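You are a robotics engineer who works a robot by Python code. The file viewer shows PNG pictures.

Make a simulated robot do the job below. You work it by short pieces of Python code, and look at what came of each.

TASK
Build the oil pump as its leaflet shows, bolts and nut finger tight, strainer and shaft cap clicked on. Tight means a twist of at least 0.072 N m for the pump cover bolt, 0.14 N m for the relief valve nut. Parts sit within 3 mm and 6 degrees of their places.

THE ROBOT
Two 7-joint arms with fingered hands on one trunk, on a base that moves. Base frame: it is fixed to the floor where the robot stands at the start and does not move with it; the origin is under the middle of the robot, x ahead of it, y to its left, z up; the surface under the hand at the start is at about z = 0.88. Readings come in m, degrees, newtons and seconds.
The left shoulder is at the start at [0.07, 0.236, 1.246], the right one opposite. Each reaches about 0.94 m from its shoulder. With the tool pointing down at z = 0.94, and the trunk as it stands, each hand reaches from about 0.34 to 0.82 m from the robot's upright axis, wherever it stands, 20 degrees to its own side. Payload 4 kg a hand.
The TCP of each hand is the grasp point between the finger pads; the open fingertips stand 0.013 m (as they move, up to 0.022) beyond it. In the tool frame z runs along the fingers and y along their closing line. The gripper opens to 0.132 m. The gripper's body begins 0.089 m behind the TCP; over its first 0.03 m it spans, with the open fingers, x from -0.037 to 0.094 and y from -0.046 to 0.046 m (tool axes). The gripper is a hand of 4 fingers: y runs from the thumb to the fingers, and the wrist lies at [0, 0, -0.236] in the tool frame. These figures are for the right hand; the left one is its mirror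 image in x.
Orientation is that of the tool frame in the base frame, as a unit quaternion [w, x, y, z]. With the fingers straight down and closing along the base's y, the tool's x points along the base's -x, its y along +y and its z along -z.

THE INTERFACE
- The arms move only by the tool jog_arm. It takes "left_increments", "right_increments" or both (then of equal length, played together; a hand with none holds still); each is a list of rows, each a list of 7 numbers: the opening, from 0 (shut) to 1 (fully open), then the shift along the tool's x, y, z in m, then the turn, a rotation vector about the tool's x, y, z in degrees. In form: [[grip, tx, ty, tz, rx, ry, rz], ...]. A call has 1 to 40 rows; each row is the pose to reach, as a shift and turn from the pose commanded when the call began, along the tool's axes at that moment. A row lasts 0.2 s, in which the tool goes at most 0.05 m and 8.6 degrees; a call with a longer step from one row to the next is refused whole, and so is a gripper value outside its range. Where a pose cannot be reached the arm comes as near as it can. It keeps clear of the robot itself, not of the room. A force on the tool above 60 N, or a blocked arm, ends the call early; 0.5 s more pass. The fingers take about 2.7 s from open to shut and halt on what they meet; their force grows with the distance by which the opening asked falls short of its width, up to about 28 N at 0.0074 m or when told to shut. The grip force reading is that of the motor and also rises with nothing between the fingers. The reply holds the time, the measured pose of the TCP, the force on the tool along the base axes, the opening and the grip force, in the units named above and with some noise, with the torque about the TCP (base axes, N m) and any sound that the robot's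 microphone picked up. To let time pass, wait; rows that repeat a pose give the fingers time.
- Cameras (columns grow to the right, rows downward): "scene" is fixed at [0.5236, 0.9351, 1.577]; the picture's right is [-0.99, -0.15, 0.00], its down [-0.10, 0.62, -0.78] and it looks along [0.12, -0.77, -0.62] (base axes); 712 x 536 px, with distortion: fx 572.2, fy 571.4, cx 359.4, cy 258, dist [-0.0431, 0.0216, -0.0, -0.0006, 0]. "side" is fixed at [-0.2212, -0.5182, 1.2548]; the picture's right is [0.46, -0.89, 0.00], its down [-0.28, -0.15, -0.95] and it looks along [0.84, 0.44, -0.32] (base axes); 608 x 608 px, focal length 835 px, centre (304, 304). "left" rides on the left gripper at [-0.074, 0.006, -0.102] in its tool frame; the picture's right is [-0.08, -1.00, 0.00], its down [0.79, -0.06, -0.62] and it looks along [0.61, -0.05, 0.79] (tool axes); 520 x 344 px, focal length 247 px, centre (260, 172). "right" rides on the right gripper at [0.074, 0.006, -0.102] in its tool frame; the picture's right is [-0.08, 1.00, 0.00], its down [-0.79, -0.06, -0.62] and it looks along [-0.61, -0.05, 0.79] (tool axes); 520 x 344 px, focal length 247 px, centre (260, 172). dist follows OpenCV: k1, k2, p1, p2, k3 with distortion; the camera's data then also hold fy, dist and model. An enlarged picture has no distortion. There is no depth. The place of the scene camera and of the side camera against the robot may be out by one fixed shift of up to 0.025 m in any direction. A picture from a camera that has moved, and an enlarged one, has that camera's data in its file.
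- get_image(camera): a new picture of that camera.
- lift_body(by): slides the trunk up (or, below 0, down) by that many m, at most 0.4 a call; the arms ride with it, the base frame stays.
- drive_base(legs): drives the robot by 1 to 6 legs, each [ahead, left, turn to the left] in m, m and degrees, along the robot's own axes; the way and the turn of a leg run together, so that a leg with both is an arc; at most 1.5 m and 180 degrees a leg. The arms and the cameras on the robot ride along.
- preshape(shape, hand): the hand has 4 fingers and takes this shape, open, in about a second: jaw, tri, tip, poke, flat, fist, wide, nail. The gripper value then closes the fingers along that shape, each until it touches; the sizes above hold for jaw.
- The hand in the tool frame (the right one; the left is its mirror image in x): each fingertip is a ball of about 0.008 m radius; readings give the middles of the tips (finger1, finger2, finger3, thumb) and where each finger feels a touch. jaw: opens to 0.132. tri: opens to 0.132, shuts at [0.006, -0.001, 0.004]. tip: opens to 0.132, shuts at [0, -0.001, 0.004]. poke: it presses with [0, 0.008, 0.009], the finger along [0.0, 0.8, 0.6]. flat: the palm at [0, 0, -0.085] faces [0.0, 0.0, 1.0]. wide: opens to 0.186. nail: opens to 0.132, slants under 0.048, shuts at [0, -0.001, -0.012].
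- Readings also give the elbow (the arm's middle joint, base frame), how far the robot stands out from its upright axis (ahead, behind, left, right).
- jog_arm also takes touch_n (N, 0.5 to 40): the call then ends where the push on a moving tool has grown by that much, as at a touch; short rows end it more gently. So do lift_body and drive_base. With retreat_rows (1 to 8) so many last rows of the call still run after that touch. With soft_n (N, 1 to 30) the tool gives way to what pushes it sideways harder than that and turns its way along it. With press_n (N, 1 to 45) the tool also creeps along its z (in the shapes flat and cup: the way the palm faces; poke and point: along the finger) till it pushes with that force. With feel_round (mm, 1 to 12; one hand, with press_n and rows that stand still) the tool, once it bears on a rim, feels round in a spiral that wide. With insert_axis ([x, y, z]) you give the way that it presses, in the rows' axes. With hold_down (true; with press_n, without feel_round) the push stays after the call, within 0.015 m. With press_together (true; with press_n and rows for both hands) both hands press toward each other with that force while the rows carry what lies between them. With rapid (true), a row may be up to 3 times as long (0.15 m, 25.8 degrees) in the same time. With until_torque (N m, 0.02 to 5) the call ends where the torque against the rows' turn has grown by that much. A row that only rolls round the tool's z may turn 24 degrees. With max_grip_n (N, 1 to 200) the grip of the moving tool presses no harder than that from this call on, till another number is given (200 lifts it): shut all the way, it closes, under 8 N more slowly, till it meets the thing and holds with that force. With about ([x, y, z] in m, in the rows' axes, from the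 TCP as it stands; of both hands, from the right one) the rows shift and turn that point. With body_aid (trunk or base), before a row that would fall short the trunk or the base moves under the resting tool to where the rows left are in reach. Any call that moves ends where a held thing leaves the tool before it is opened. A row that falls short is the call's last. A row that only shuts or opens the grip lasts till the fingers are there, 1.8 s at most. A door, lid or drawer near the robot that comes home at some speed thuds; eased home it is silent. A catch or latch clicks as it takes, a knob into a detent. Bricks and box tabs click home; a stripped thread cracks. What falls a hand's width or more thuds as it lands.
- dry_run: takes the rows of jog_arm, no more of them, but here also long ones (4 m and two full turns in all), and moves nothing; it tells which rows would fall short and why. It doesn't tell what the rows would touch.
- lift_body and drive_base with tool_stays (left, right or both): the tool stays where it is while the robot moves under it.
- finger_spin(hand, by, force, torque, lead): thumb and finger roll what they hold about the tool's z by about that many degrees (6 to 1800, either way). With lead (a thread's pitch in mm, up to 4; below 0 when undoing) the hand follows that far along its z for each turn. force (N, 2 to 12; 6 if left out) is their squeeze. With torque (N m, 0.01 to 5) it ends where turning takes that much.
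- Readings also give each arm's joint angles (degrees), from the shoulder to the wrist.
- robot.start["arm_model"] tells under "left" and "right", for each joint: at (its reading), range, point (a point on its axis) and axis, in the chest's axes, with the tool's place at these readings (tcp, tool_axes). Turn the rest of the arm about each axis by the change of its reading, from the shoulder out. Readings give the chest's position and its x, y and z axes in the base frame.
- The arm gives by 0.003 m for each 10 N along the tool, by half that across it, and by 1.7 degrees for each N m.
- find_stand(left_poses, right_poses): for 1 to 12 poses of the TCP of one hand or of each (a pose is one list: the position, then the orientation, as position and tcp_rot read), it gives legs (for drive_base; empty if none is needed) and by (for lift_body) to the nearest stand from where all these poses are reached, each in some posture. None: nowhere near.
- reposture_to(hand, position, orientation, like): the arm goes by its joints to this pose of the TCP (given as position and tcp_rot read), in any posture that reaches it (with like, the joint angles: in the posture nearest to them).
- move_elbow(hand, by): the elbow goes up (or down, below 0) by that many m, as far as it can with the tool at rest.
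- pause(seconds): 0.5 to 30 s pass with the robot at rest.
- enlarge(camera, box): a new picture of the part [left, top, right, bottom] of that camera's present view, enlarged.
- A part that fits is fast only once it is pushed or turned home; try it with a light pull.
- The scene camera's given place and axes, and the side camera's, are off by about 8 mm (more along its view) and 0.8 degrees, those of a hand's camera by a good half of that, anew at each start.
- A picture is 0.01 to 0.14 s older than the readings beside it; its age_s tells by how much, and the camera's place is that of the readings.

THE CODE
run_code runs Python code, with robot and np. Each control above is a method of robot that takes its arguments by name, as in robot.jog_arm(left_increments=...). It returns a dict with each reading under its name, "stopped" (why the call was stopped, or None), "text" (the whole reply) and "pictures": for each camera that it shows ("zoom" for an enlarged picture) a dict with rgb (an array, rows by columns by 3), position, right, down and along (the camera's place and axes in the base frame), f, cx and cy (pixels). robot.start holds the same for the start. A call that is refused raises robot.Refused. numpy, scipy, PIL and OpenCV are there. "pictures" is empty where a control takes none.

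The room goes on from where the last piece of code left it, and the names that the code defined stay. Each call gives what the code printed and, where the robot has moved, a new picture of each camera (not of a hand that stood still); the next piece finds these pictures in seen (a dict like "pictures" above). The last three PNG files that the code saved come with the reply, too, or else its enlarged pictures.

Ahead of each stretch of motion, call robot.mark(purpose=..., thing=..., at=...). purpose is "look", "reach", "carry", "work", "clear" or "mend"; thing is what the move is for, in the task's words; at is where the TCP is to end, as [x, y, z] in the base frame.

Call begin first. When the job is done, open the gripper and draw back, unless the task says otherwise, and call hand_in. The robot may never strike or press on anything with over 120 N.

Request:
begin()

```text
The code runs in /workdir/runs/start0.
time_s: 0.0
left_position: [0.4432, 0.1945, 1.1566]
left_tcp_rot: [-0.001, 0.0, 1.0, 0.0]
left_ft_force: [0.4, -0.3, 0.6]
left_ft_torque: [-0.01, 0.0, 0.0]
left_grip_width: 0.132
left_grip_force: 0.0
left_shape: jaw
left_fingertips: [[-0.0229, 0.0738, 0.005], [0.0, 0.0734, 0.0049], [0.0223, 0.074, 0.0042], [-0.0006, -0.0767, 0.0038]]
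left_joint angles: [140.1, 38.6, -112.6, 115.9, -83.7, 38.6, -108.3]
left_elbow: [0.2629, 0.4281, 1.4598]
right_position: [0.478, -0.2911, 1.1593]
right_tcp_rot: [0.0, 0.0, 1.0, 0.0]
right_ft_force: [-0.3, 0.3, -0.1]
right_ft_torque: [0.0, 0.01, 0.0]
right_grip_width: 0.1319
right_grip_force: 0.0
right_shape: jaw
right_fingertips: [[0.0224, 0.0744, 0.0041], [-0.0001, 0.0744, 0.005], [-0.023, 0.0743, 0.0047], [-0.0007, -0.0746, 0.0037]]
right_joint angles: [-20.3, 146.4, 30.4, 110.6, -63.4, 45.8, 58.1]
right_elbow: [0.1975, -0.4113, 1.5164]
trunk travel left (down, up): [-0.725, 0.215]
robot x, y, heading: [0.0035, -0.0006, 0.1]
stands out: [0.545, 0.288, 0.506, 0.497]
chest position: [0.0043, -0.0003, 1.2455]
chest axes: [[1.0, 0.0, -0.003], [0.0, 1.0, 0.0001], [0.003, -0.0001, 1.0]]
at 0 s; pictures: scene, right, left, side
```

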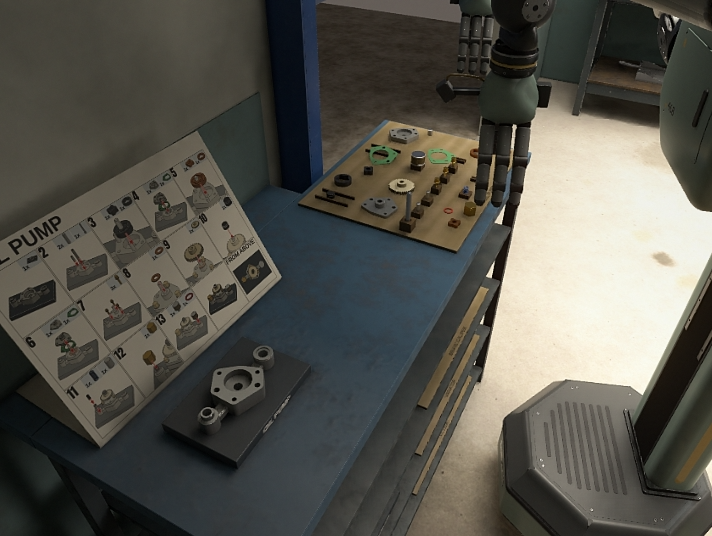

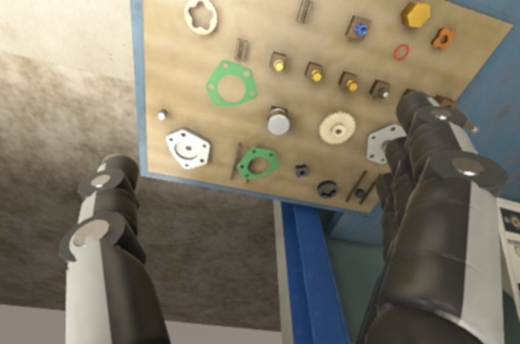

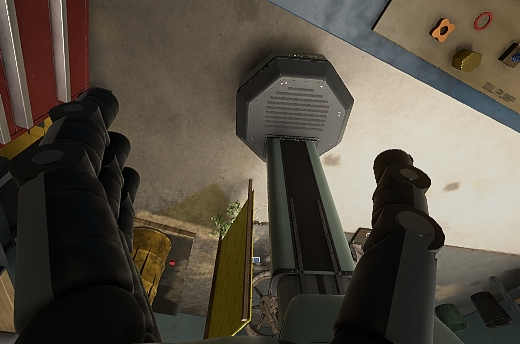

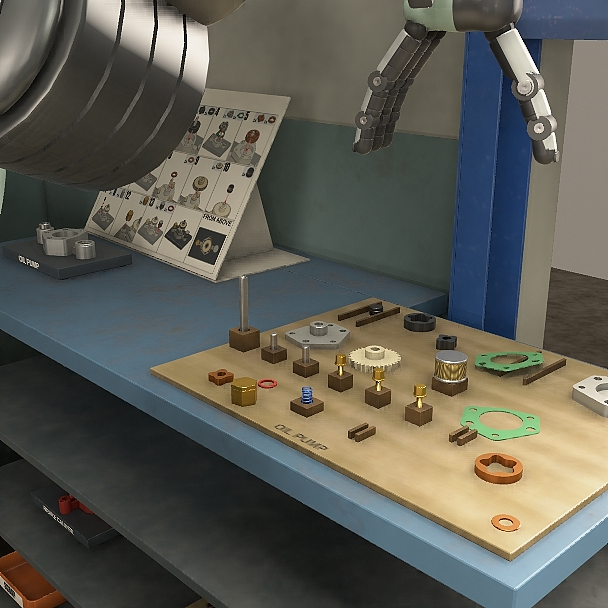

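```python
from PIL import Image
import json
print(robot.start.keys())
print(robot.start['arm_model'])
def save(p,name,scale=1):
    im=Image.fromarray(np.asarray(p['rgb']).astype(np.uint8))
    if scale!=1: im=im.resize((int(im.width*scale),int(im.height*scale)),Image.LANCZOS)
    im.save(name)
r=robot.enlarge(camera='scene',box=[0,120,300,460])
z=r['pictures']['zoom']; print({k:v for k,v in z.items() if k!='rgb'}, z['rgb'].shape)
save(z,'a.png')
```

```text
dict_keys(['stopped', 'text', 'time_s', 'left_position', 'left_tcp_rot', 'left_ft_force', 'left_ft_torque', 'left_grip_width', 'left_grip_force', 'left_shape', 'left_fingertips', 'left_joint angles', 'left_elbow', 'right_position', 'right_tcp_rot', 'right_ft_force', 'right_ft_torque', 'right_grip_width', 'right_grip_force', 'right_shape', 'right_fingertips', 'right_joint angles', 'right_elbow', 'trunk travel left (down, up)', 'robot x, y, heading', 'stands out', 'chest position', 'chest axes', 'pictures', 'arm_model'])
{'left': {'at': [140.11, 38.59, -112.56, 115.85, -83.69, 38.58, -108.35], 'range': [[-66.0, 170.0], [-23.0, 147.0], [-147.0, 147.0], [2.0, 144.0], [-84.0, 84.0], [-115.0, 115.0], [-172.0, 172.0]], 'point': [[0.0663, 0.1624, 0.0005], [0.0663, 0.2357, 0.0004], [0.1183, 0.3007, 0.0631], [0.2606, 0.4297, 0.2155], [0.39, 0.1793, 0.2116], [0.4367, 0.1947, 0.1505], [0.437, 0.1947, 0.0955]], 'axis': [[0.0, -1.0, 0.0001], [-0.7691, 0.0001, 0.6391], [-0.4995, -0.6238, -0.6011], [0.5573, 0.2998, -0.7743], [-0.7388, -0.2466, -0.6272], [-0.3155, 0.9489, -0.0015], [-0.0049, 0.0, 1.0]], 'slides': [False, False, False, False, False, False, False], 'tcp': [0.4379, 0.1947, -0.0859], 'tool_axes': [[-1.0, -0.0007, -0.0049], [-0.0007, 1.0, 0.0], [0.0049, 0.0, -1.0]]}, 'right': {'at': [-20.32, 146.43, 30.45, 110.61, -63.44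, 45.84, 58.09], 'range': [[-66.0, 170.0], [-23.0, 147.0], [-147.0, 147.0], [2.0, 144.0], [-84.0, 84.0], [-115.0, 115.0], [-172.0, 172.0]], 'point': [[0.0663, -0.1621, 0.0005], [0.0663, -0.2353, 0.0005], [0.0962, -0.2929, 0.082], [0.1944, -0.4141, 0.2712], [0.4221, -0.2605, 0.2077], [0.4702, -0.2902, 0.1533], [0.4705, -0.2902, 0.0983]], 'axis': [[0.0, -1.0, 0.0001], [-0.9388, 0.0, 0.3445], [0.287, -0.5528, 0.7823], [-0.3115, 0.7184, 0.622], [0.5875, -0.3688, 0.7203], [0.5288, 0.8487, 0.0033], [0.0052, 0.0006, -1.0]], 'slides': [False, False, False, False, False, False, False], 'tcp': [0.4714, -0.29, -0.0831], 'tool_axes': [[-1.0, 0.0002, -0.0052], [0.0002, 1.0, 0.0006], [0.0052, 0.0006, -1.0]]}}
{'position': array([0.5236, 0.9351, 1.577 ]), 'right': array([-0.9883, -0.1524,  0.    ]), 'down': array([-0.0952,  0.6174, -0.7809]), 'along': array([ 0.119 , -0.7717, -0.6247]), 'f': 891.5, 'cx': 589.5, 'cy': 218.4, 'age_s': 0.099} (539, 712, 3)
at 0 s; pictures: a.png
```

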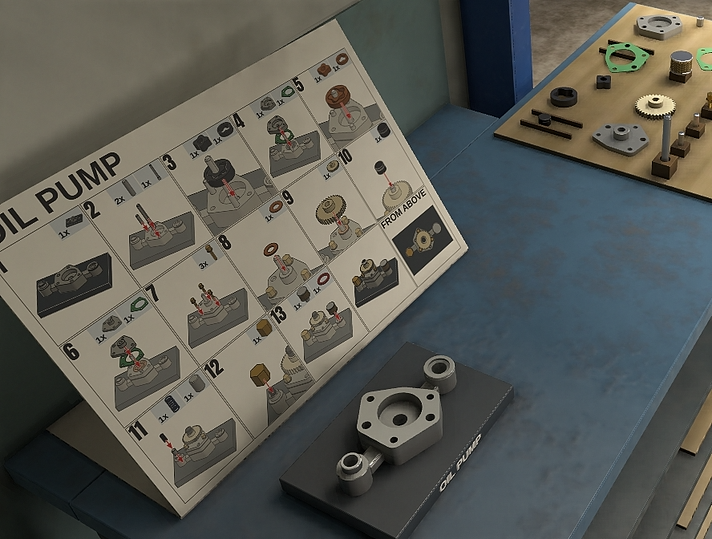

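```python
def zoom(cam,box,name=None):
    r=robot.enlarge(camera=cam,box=[int(b) for b in box])
    z=r['pictures']['zoom']
    if name: save(z,name)
    return z
z1=zoom('scene',[0,228,120,330],'a.png')
z2=zoom('scene',[55,190,175,290],'b.png')
z3=zoom('scene',[125,145,245,245],'c.png')
```

```text
at 0 s; pictures: a.png, b.png, c.png
```

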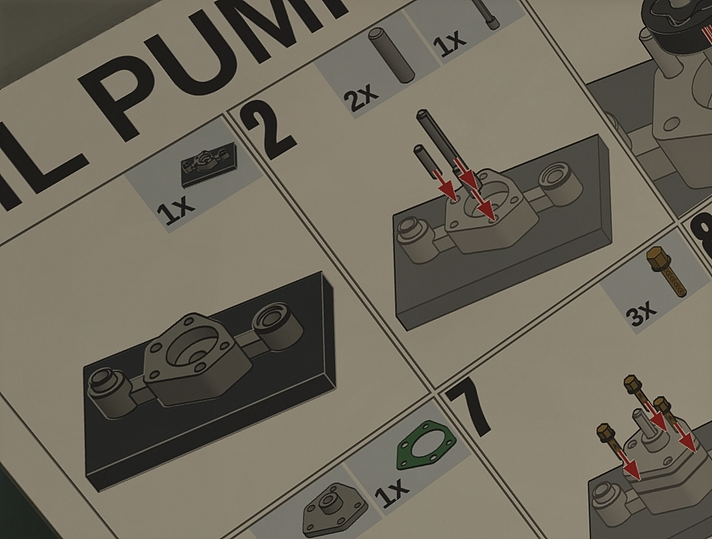

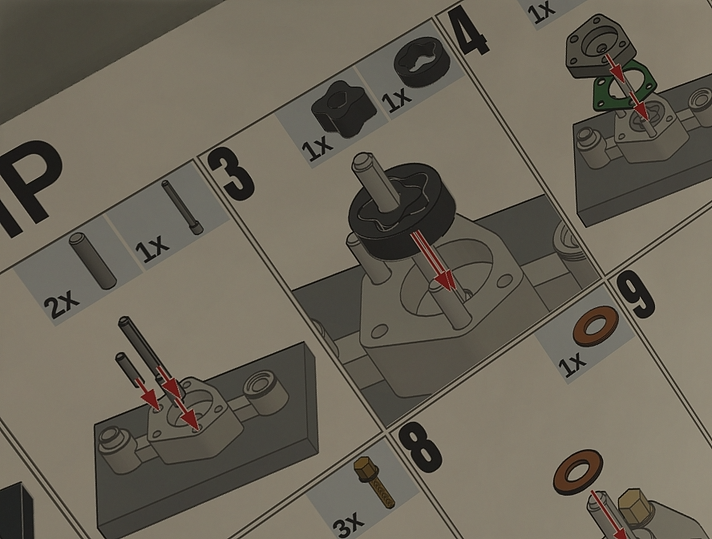

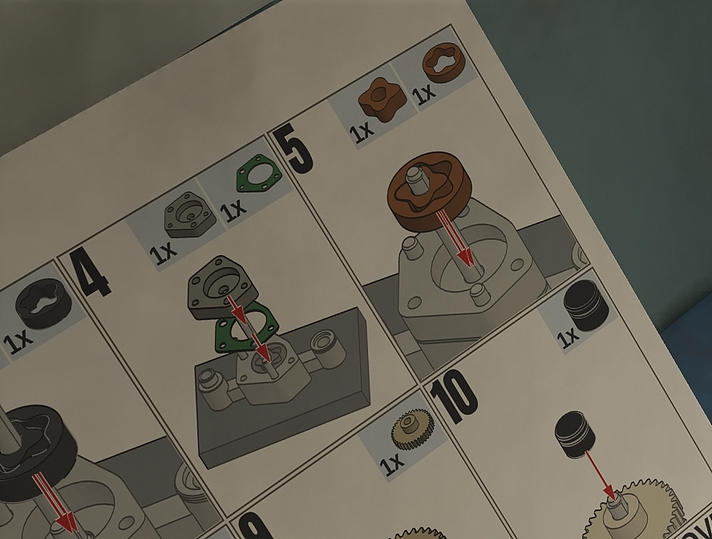

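```python
z1=zoom('scene',[40,290,160,390],'a.png')
z2=zoom('scene',[115,235,235,335],'b.png')
z3=zoom('scene',[65,335,185,440],'c.png')
```

```text
at 0 s; pictures: a.png, b.png, c.png
```

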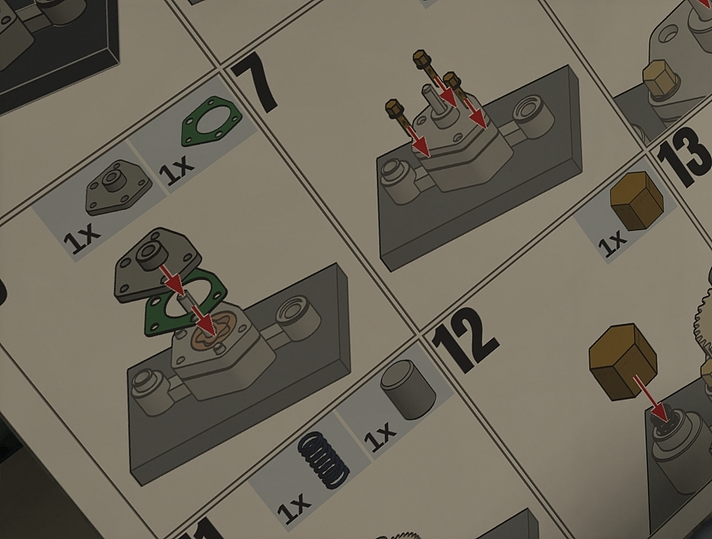

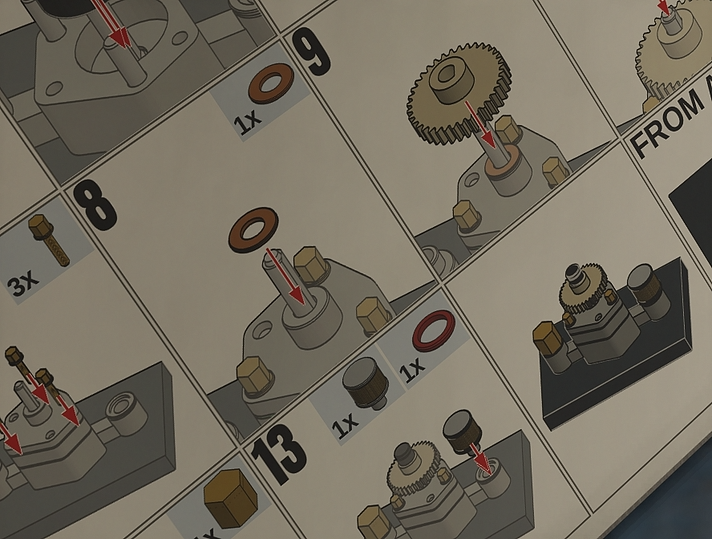

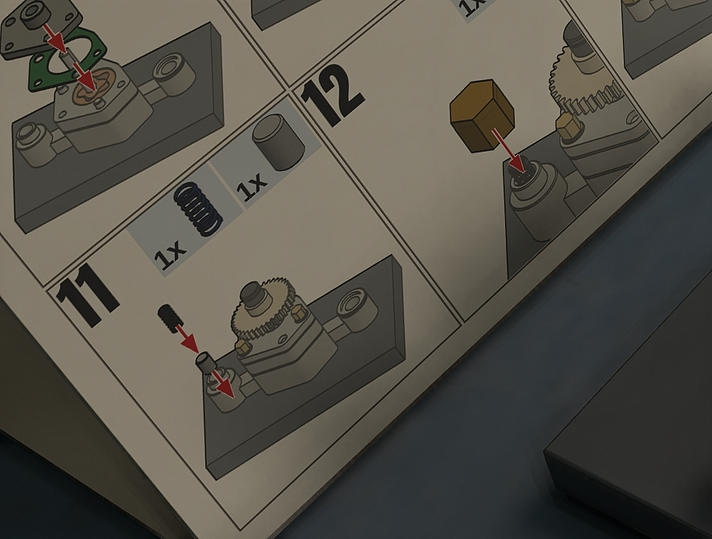

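```python
z1=zoom('scene',[140,280,260,380],'a.png')
z2=zoom('scene',[180,205,300,325],'b.png')
z3=zoom('scene',[180,335,300,440],'c.png')
```

```text
at 0 s; pictures: a.png, b.png, c.png
```

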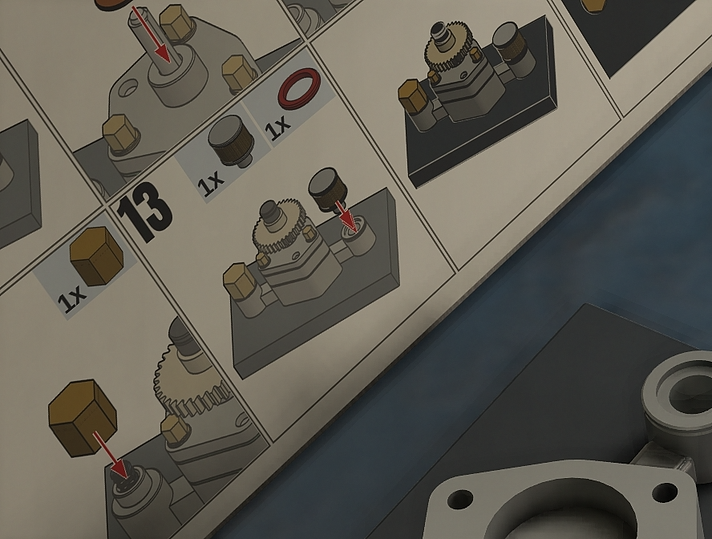

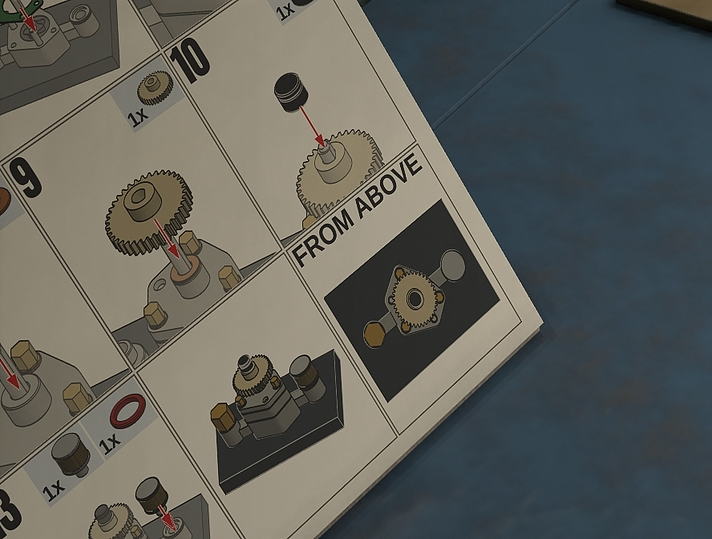

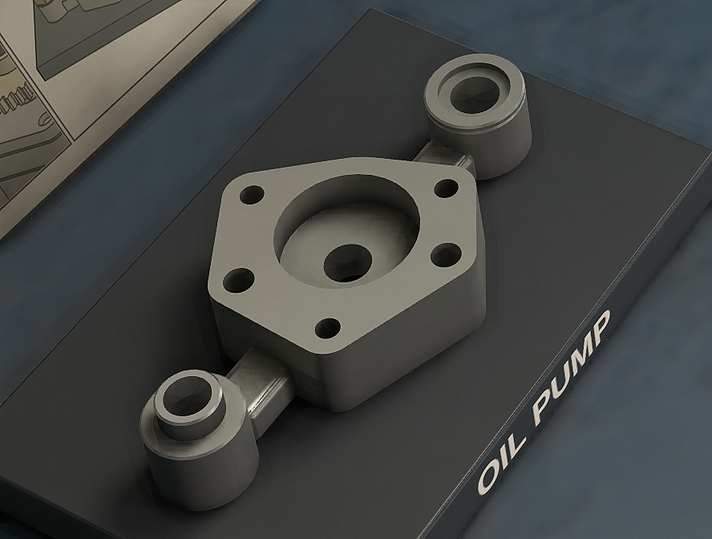

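```python
z1=zoom('scene',[290,110,500,265],'a.png')
z2=zoom('side',[190,260,420,460],'b.png')
z3=zoom('side',[390,320,608,545],'c.png')
```

```text
at 0 s; pictures: a.png, b.png, c.png
```

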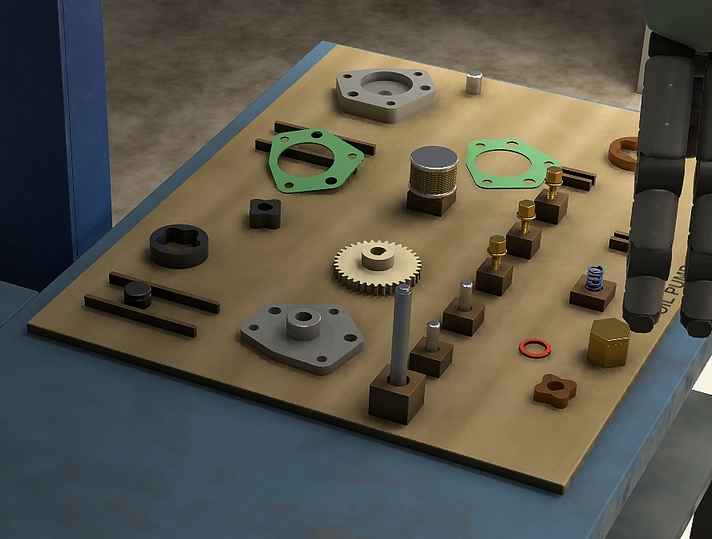

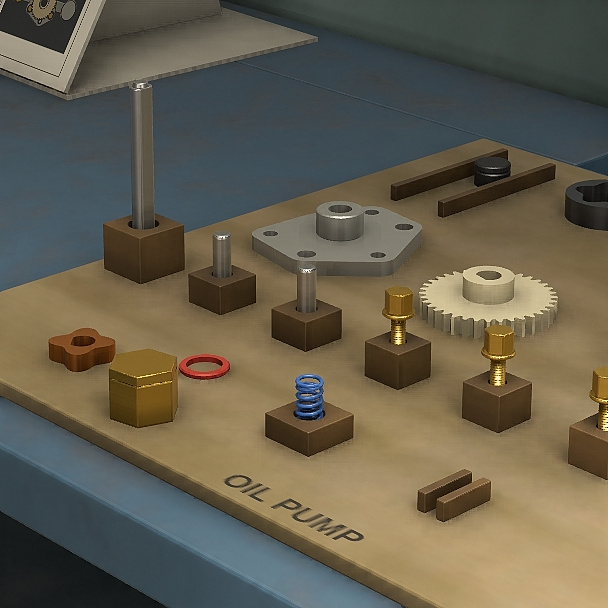

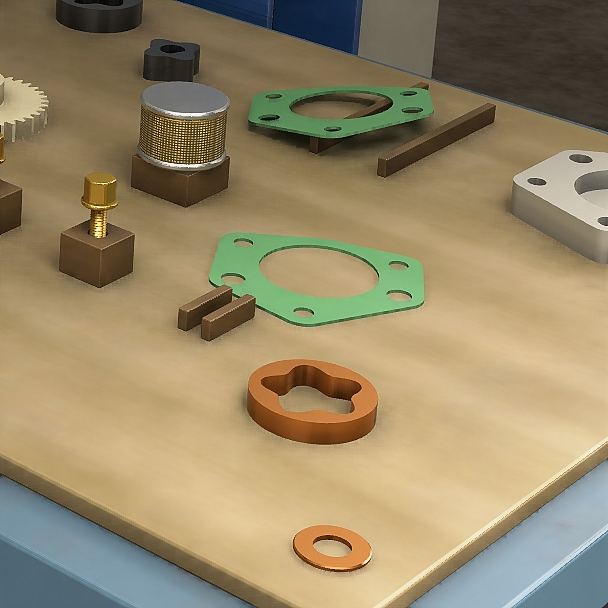

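```python
import time
from scipy.spatial.transform import Rotation as Rot
import cv2
S=robot.start['pictures']
for k,p in S.items(): print(k,{a:b for a,b in p.items() if a!='rgb'})
def ray(p,u,v):
    x=(u-p['cx'])/p['f']; y=(v-p['cy'])/p.get('fy',p['f'])
    if 'dist' in p and p['dist'] is not None:
        K=np.array([[p['f'],0,p['cx']],[0,p.get('fy',p['f']),p['cy']],[0,0,1.]])
        x,y=cv2.undistortPoints(np.array([[[u,v]]],float),K,np.array(p['dist'],float))[0,0]
    d=np.array(p['right'])*x+np.array(p['down'])*y+np.array(p['along'])
    return np.array(p['position'],float),d/np.linalg.norm(d)
def onz(p,u,v,z):
    o,d=ray(p,u,v); return o+d*(z-o[2])/d[2]
def tri(obs):
    A=np.zeros((3,3));b=np.zeros(3);R=[]
    for p,u,v in obs:
        o,d=ray(p,u,v);M=np.eye(3)-np.outer(d,d);A+=M;b+=M@o;R.append((o,M))
    X=np.linalg.solve(A,b)
    return X,[np.linalg.norm(M@(X-o)) for o,M in R]
np.set_printoptions(precision=4,suppress=True,linewidth=160)
for n,a,b in [('shaft top',(403,288),(142,86)),('nut',(609,327),(143,361)),('oring',(535,347),(204,365)),('gear',(378,251),(489,274)),('cap',(137,288),(492,162))]:
    print(n,tri([(z1,*a),(z2,*b)]))
zb=zoom('side',[0,200,140,300],'a.png')
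zr=zoom('right',[130,0,330,150],'b.png')
zr2=zoom('right',[300,0,520,220],'c.png')
```

```text
scene {'position': array([0.5236, 0.9351, 1.577 ]), 'right': array([-0.9883, -0.1524,  0.    ]), 'down': array([-0.0952,  0.6174, -0.7809]), 'along': array([ 0.119 , -0.7717, -0.6247]), 'f': 572.2, 'cx': 359.4, 'cy': 258.0, 'fy': 571.4, 'dist': array([-0.0431,  0.0216, -0.    , -0.0006,  0.    ]), 'model': 'radial', 'age_s': 0.099}
right {'position': array([ 0.4033, -0.2836,  1.2604]), 'right': array([7.70e-02, 9.97e-01, 7.00e-04]), 'down': array([ 0.7852, -0.0611,  0.6162]), 'along': array([ 0.6144, -0.047 , -0.7877]), 'f': 247.1, 'cx': 260.0, 'cy': 172.0, 'age_s': 0.044}
left {'position': array([0.5197, 0.1995, 1.2582]), 'right': array([ 0.077 , -0.997 , -0.0011]), 'down': array([-0.7842, -0.0613,  0.6175]), 'along': array([-0.6158, -0.0467, -0.7866]), 'f': 247.1, 'cx': 260.0, 'cy': 172.0, 'age_s': 0.047}
side {'position': array([-0.2212, -0.5182,  1.2548]), 'right': array([ 0.4637, -0.886 ,  0.    ]), 'down': array([-0.282 , -0.1476, -0.948 ]), 'along': array([ 0.8399,  0.4396, -0.3183]), 'f': 835.2, 'cx': 304.0, 'cy': 304.0, 'age_s': 0.048}
shaft top (array([ 0.5721, -0.0245,  0.9754]), [np.float64(0.0011282302307729728), np.float64(0.0011282302307728698)])
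nut (array([ 0.4454, -0.102 ,  0.9098]), [np.float64(0.0021837189883874915), np.float64(0.002183718988387744)])
oring (array([ 0.4899, -0.1027,  0.8904]), [np.float64(0.0016191226234243568), np.float64(0.0016191226234243748)])
gear (array([ 0.5986, -0.1805,  0.9055]), [np.float64(0.0006746061320055877), np.float64(0.0006746061320057955)])
cap (array([ 0.7504, -0.1178,  0.9009]), [np.float64(0.0006961487461126609), np.float64(0.0006961487461128133)])
at 0 s; pictures: a.png, b.png, c.png
```

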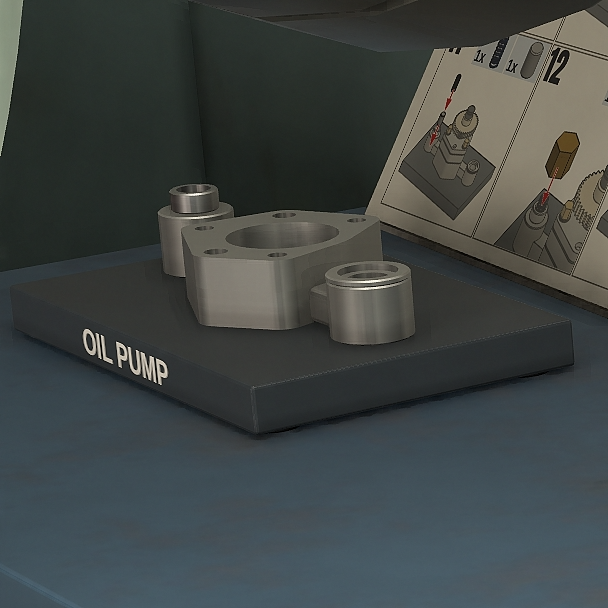

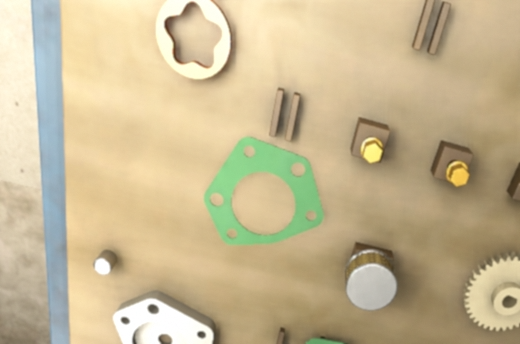

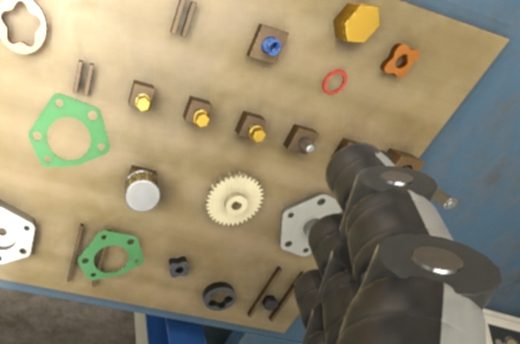

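```python
zbs=zoom('scene',[180,335,300,440])
print('body')
for n,a,b in [('relief',(189,394),(194,190)),('strainer',(476,88),(368,270)),('pocket',(347,229),(282,234))]:
    print(n,tri([(zbs,*a),(zb,*b)]))
sc=S['scene']
for n,u,v in [('edge',315,535),('edge',400,375),('edge',470,255),('corner',531,152),('farcorner',388,120),('board',457,251),('board',298,203),('leaf',101,447),('leaf',281,278)]:
    print(n,onz(sc,u,v,0.88))
for n,u,v in [('base',500,440),('base',505,418),('base',565,380),('base',510,500)]:
    print(n,onz(sc,u,v,0.2))
for n,p,u,v,z in [('washer',z3,332,547,.888),('orotor',z3,312,388,.897),('gasket',z3,318,270,.887),('gasket2',z3,340,103,.897),('strainer',z3,184,99,.925),('brotor',z3,171,47,.898),('housing',z1,386,84,.9),('plunger',z1,474,75,.9),('cover',z1,303,318,.905),('bo rotor',z1,179,240,.898)]:
    print(n,onz(p,u,v,z))
print(robot.start['text'])
```

```text
body
relief (array([0.7958, 0.505 , 0.9366]), [np.float64(0.0017750877328627736), np.float64(0.001775087732862677)])
strainer (array([0.7546, 0.3823, 0.9283]), [np.float64(0.0013454113567229525), np.float64(0.0013454113567228465)])
pocket (array([0.7744, 0.4412, 0.9309]), [np.float64(0.001608295730943618), np.float64(0.0016082957309436765)])
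edge [0.6272 0.6182 0.88  ]
edge [0.5495 0.3527 0.88  ]
edge [0.4429 0.0316 0.88  ]
corner [ 0.2889 -0.4221  0.88  ]
farcorner [ 0.6716 -0.5511  0.88  ]
board [0.4685 0.0226 0.88  ]
board [ 0.8208 -0.0985  0.88  ]
leaf [0.9471 0.5451 0.88  ]
leaf [0.7921 0.1557 0.88  ]
base [ 0.2779 -0.027   0.2   ]
base [ 0.2613 -0.103   0.2   ]
base [ 0.0731 -0.2706  0.2   ]
base [0.2585 0.1478 0.2   ]
washer [ 0.3477 -0.3971  0.888 ]
orotor [ 0.4193 -0.3712  0.897 ]
gasket [ 0.5228 -0.3461  0.887 ]
gasket2 [ 0.6602 -0.3177  0.897 ]
strainer [ 0.5673 -0.2789  0.925 ]
brotor [ 0.688  -0.2349  0.898 ]
housing [ 0.6171 -0.4395  0.9   ]
plunger [ 0.5506 -0.4655  0.9   ]
cover [ 0.6384 -0.0936  0.905 ]
bo rotor [ 0.7352 -0.1878  0.898 ]
time_s: 0.0
left_position: [0.4432, 0.1945, 1.1566]
left_tcp_rot: [-0.001, 0.0, 1.0, 0.0]
left_ft_force: [0.4, -0.3, 0.6]
left_ft_torque: [-0.01, 0.0, 0.0]
left_grip_width: 0.132
left_grip_force: 0.0
left_shape: jaw
left_fingertips: [[-0.0229, 0.0738, 0.005], [0.0, 0.0734, 0.0049], [0.0223, 0.074, 0.0042], [-0.0006, -0.0767, 0.0038]]
left_joint angles: [140.1, 38.6, -112.6, 115.9, -83.7, 38.6, -108.3]
left_elbow: [0.2629, 0.4281, 1.4598]
right_position: [0.478, -0.2911, 1.1593]
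right_tcp_rot: [0.0, 0.0, 1.0, 0.0]
right_ft_force: [-0.3, 0.3, -0.1]
right_ft_torque: [0.0, 0.01, 0.0]
right_grip_width: 0.1319
right_grip_force: 0.0
right_shape: jaw
right_fingertips: [[0.0224, 0.0744, 0.0041], [-0.0001, 0.0744, 0.005], [-0.023, 0.0743, 0.0047], [-0.0007, -0.0746, 0.0037]]
right_joint angles: [-20.3, 146.4, 30.4, 110.6, -63.4, 45.8, 58.1]
right_elbow: [0.1975, -0.4113, 1.5164]
trunk travel left (down, up): [-0.725, 0.215]
robot x, y, heading: [0.0035, -0.0006, 0.1]
stands out: [0.545, 0.288, 0.506, 0.497]
chest position: [0.0043, -0.0003, 1.2455]
chest axes: [[1.0, 0.0, -0.003], [0.0, 1.0, 0.0001], [0.003, -0.0001, 1.0]]
at 0 s; pictures: 018_zoom.png
```

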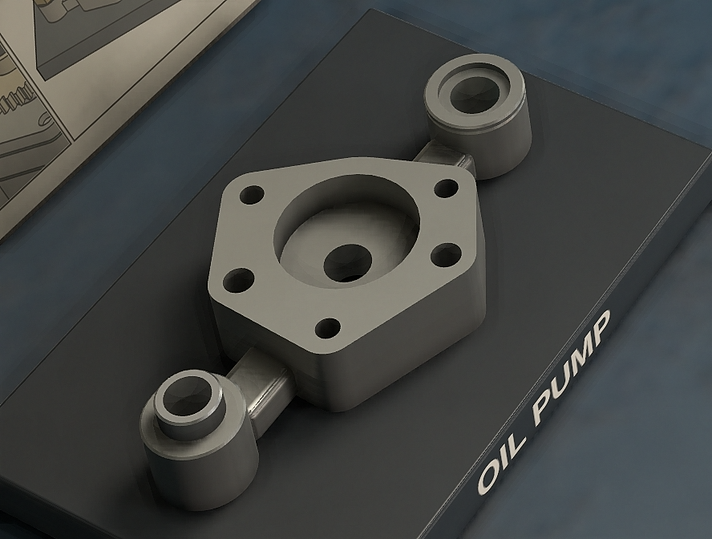

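```python
def proj(p,X):
    X=np.asarray(X,float); d=X-np.array(p['position'])
    x=d@np.array(p['right']);y=d@np.array(p['down']);z=d@np.array(p['along'])
    x=x/z;y=y/z
    if 'dist' in p and p['dist'] is not None:
        k1,k2,p1,p2,k3=p['dist'];r2=x*x+y*y;s=1+k1*r2+k2*r2**2+k3*r2**3
        x,y=x*s+2*p1*x*y+p2*(r2+2*x*x), y*s+p1*(r2+2*y*y)+2*p2*x*y
    return np.stack([p['cx']+p['f']*x,p['cy']+p.get('fy',p['f'])*y],-1)
def zat(cam,X,k=6,name=None):
    p=S[cam];u,v=proj(p,X);H,W=p['rgb'].shape[:2]
    w=W/k/2;h=H/k/2
    u=min(max(u,w),W-w);v=min(max(v,h),H-h)
    r=robot.enlarge(camera=cam,box=[float(u-w),float(v-h),float(u+w),float(v+h)])
    z=r['pictures']['zoom'];z['cam']=cam
    if name: save(z,name)
    return z
Z={}
Z['sc_a']=zat('scene',[0.6,-0.07,0.92],6,'a.png')
Z['sc_b']=zat('scene',[0.68,-0.28,0.9],6,'b.png')
Z['sc_c']=zat('scene',[0.52,-0.33,0.9],6,'c.png')
for k in Z: print(k,Z[k]['f'],Z[k]['cx'],Z[k]['cy'],Z[k]['rgb'].shape)
```

```text
sc_a 3423.9 133.0 598.8 (539, 712, 3)
sc_b 3421.4 279.7 856.7 (539, 712, 3)
sc_c 3409.2 -124.0 884.8 (539, 712, 3)
at 0 s; pictures: a.png, b.png, c.png
```

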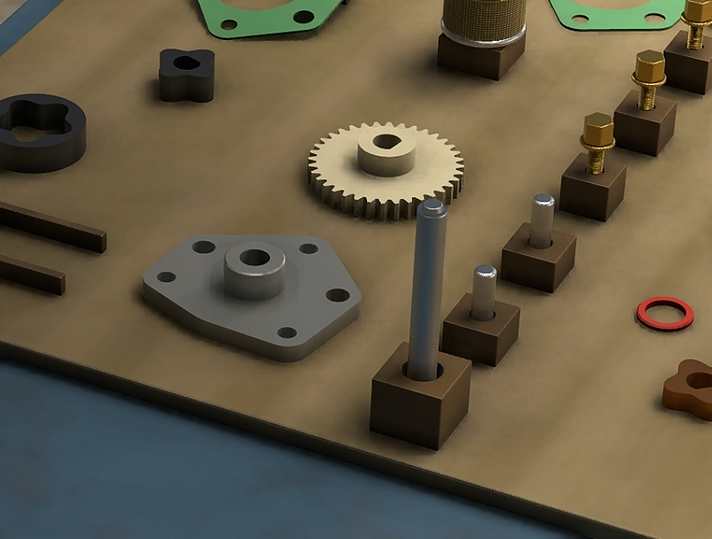

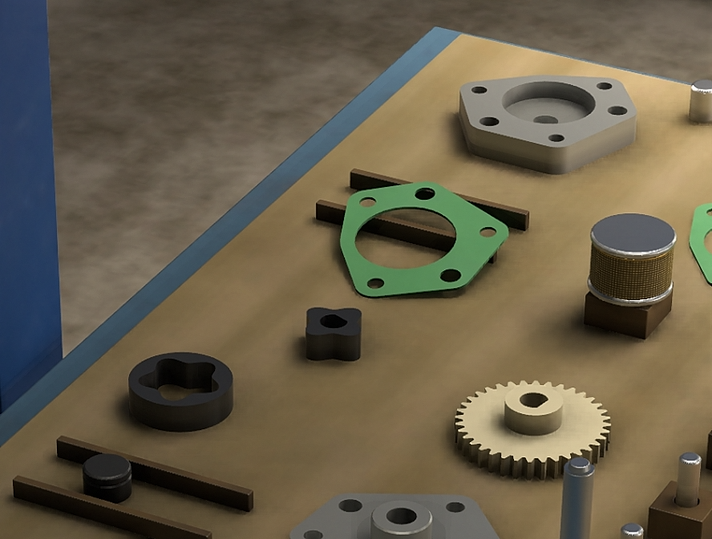

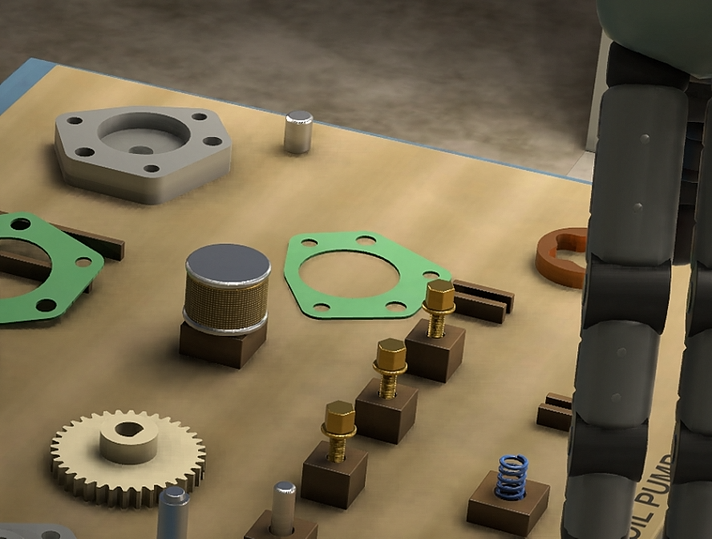

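```python
Z['sd_a']=zat('side',[0.585,-0.055,0.93],6,'a.png')
Z['sd_b']=zat('side',[0.64,-0.32,0.9],6,'b.png')
Z['sd_c']=zat('side',[0.71,-0.19,0.9],6,'c.png')
```

```text
at 0 s; pictures: a.png, b.png, c.png
```

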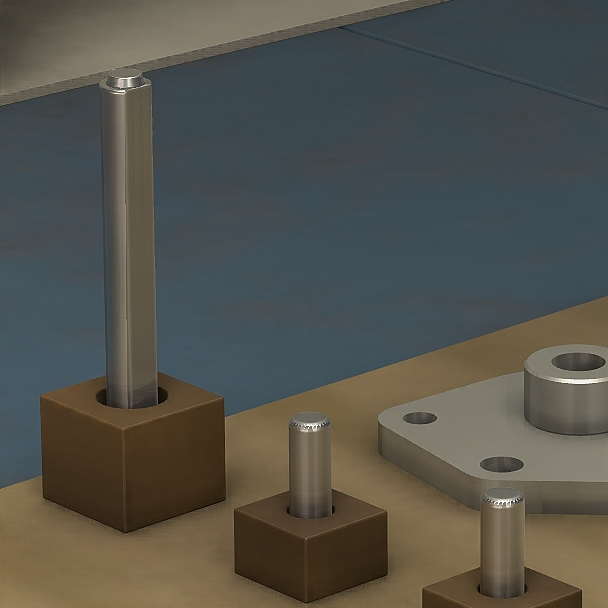

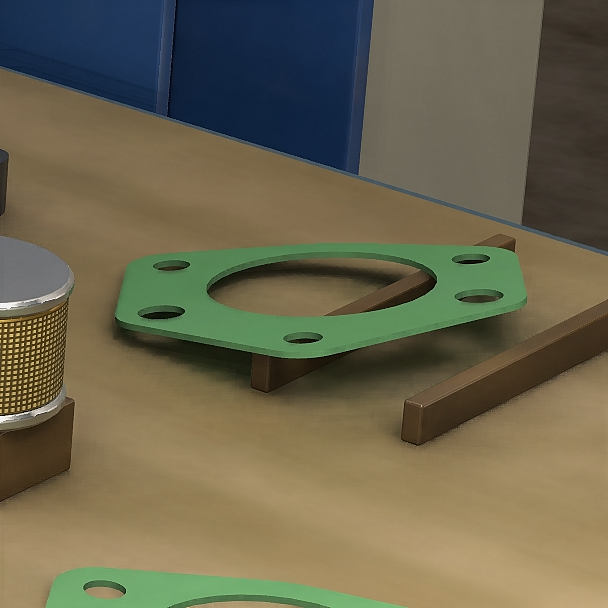

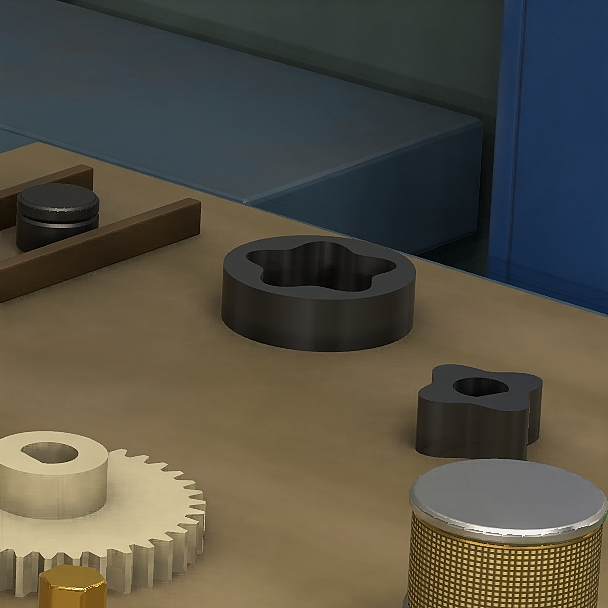

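```python
Z['sd_d']=zat('side',[0.47,-0.09,0.895],6,'a.png')
Z['sd_e']=zat('side',[0.50,-0.345,0.89],6,'b.png')
Z['sd_f']=zat('side',[0.54,-0.2,0.905],6,'c.png')
```

```text
at 0 s; pictures: a.png, b.png, c.png
```

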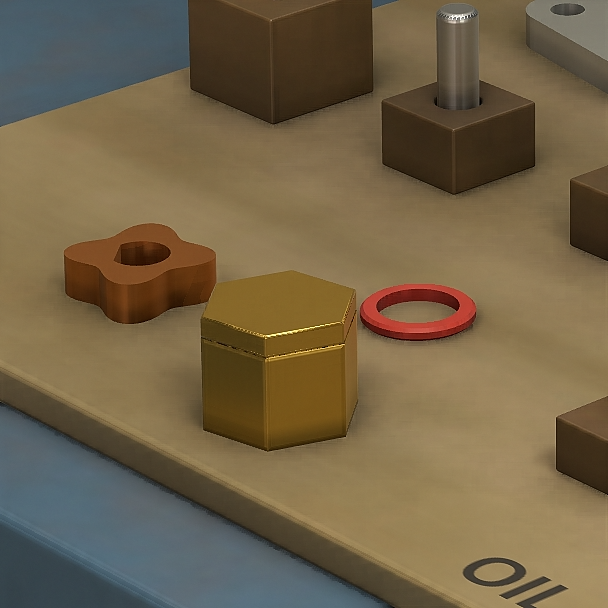

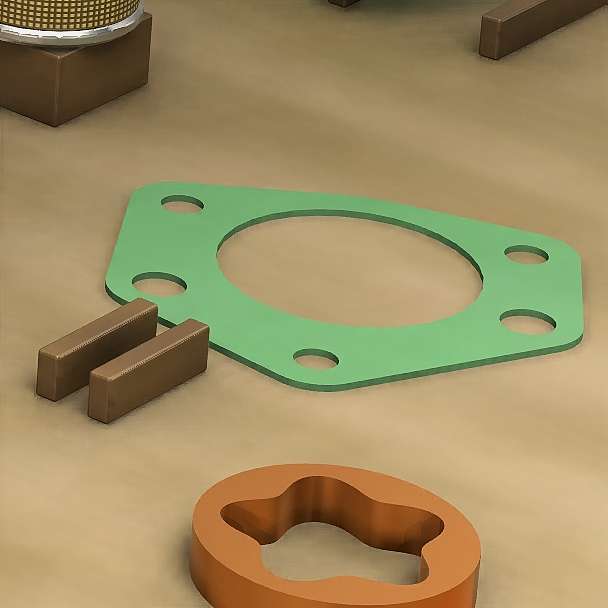

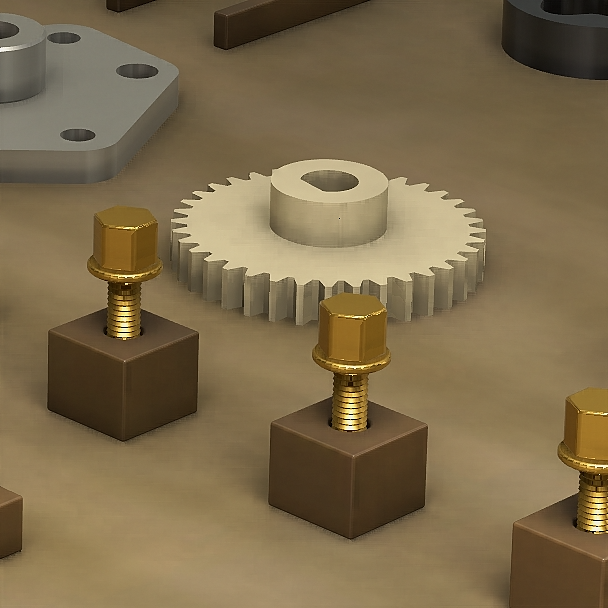

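```python
Z['sd_body']=zat('side',[0.7744,0.4412,0.925],6,'a.png')
Z['sc_body']=zat('scene',[0.7744,0.4412,0.925],6,'b.png')
Z['sc_d']=zat('scene',[0.5,-0.1,0.9],6,'c.png')
```

```text
at 0 s; pictures: a.png, b.png, c.png
```

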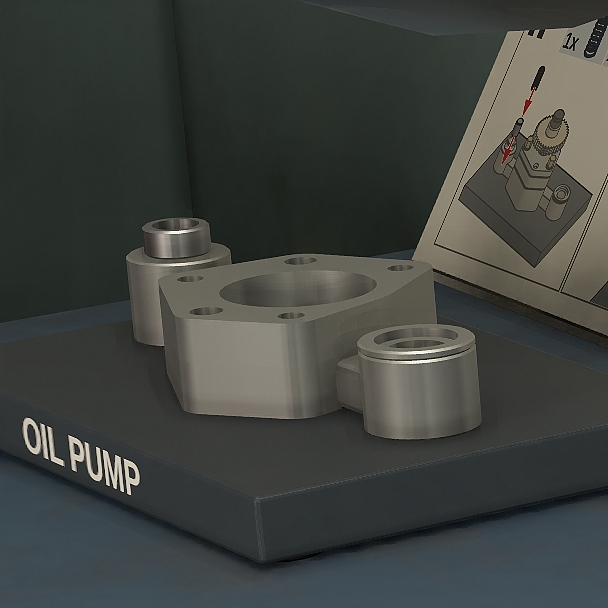

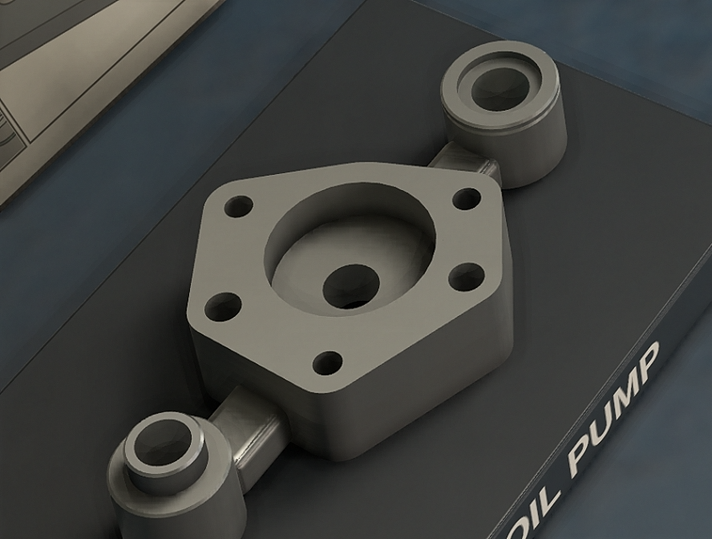

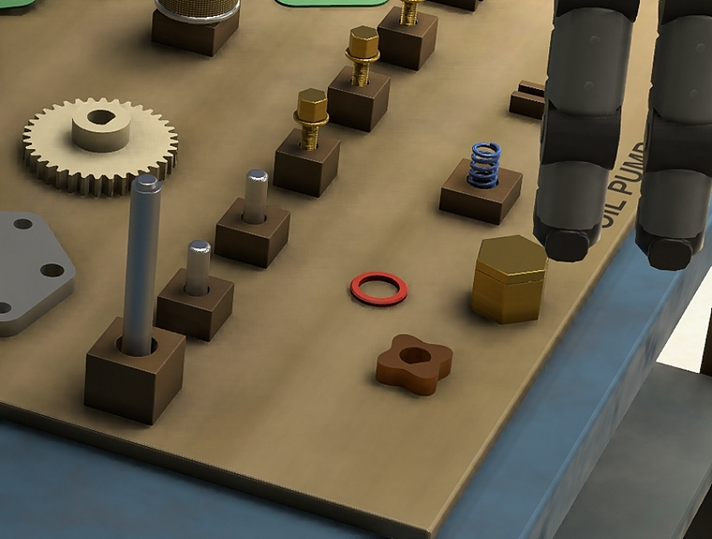

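```python
Z['r_a']=zat('right',[0.5228,-0.3461,0.887],5,'a.png')
Z['r_b']=zat('right',[0.64,-0.375,0.895],3.5,'b.png')
Z['r_c']=zat('right',[0.62,-0.14,0.9],4.5,'c.png')
```

```text
at 0 s; pictures: a.png, b.png, c.png
```

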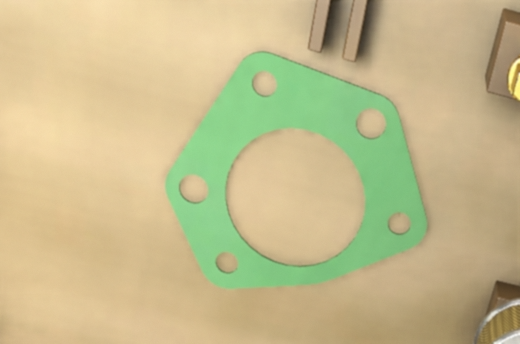

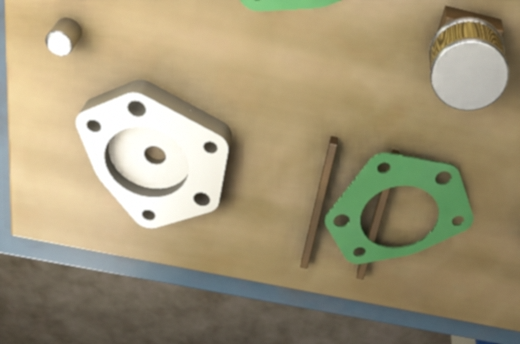

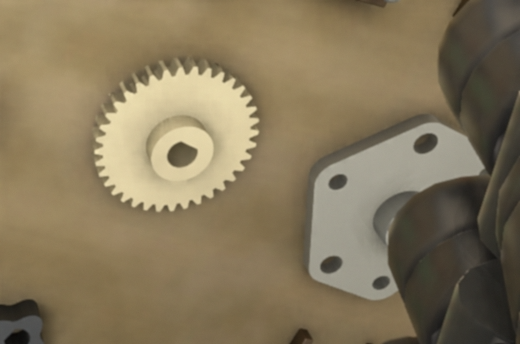

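```python
Z['r_d']=zat('right',[0.475,-0.09,0.895],4.5,'a.png')
Z['l_a']=zat('left',[0.47,-0.09,0.895],4,'b.png')
Z['r_e']=zat('right',[0.72,-0.19,0.9],5,'c.png')
```

```text
at 0 s; pictures: a.png, b.png, c.png
```

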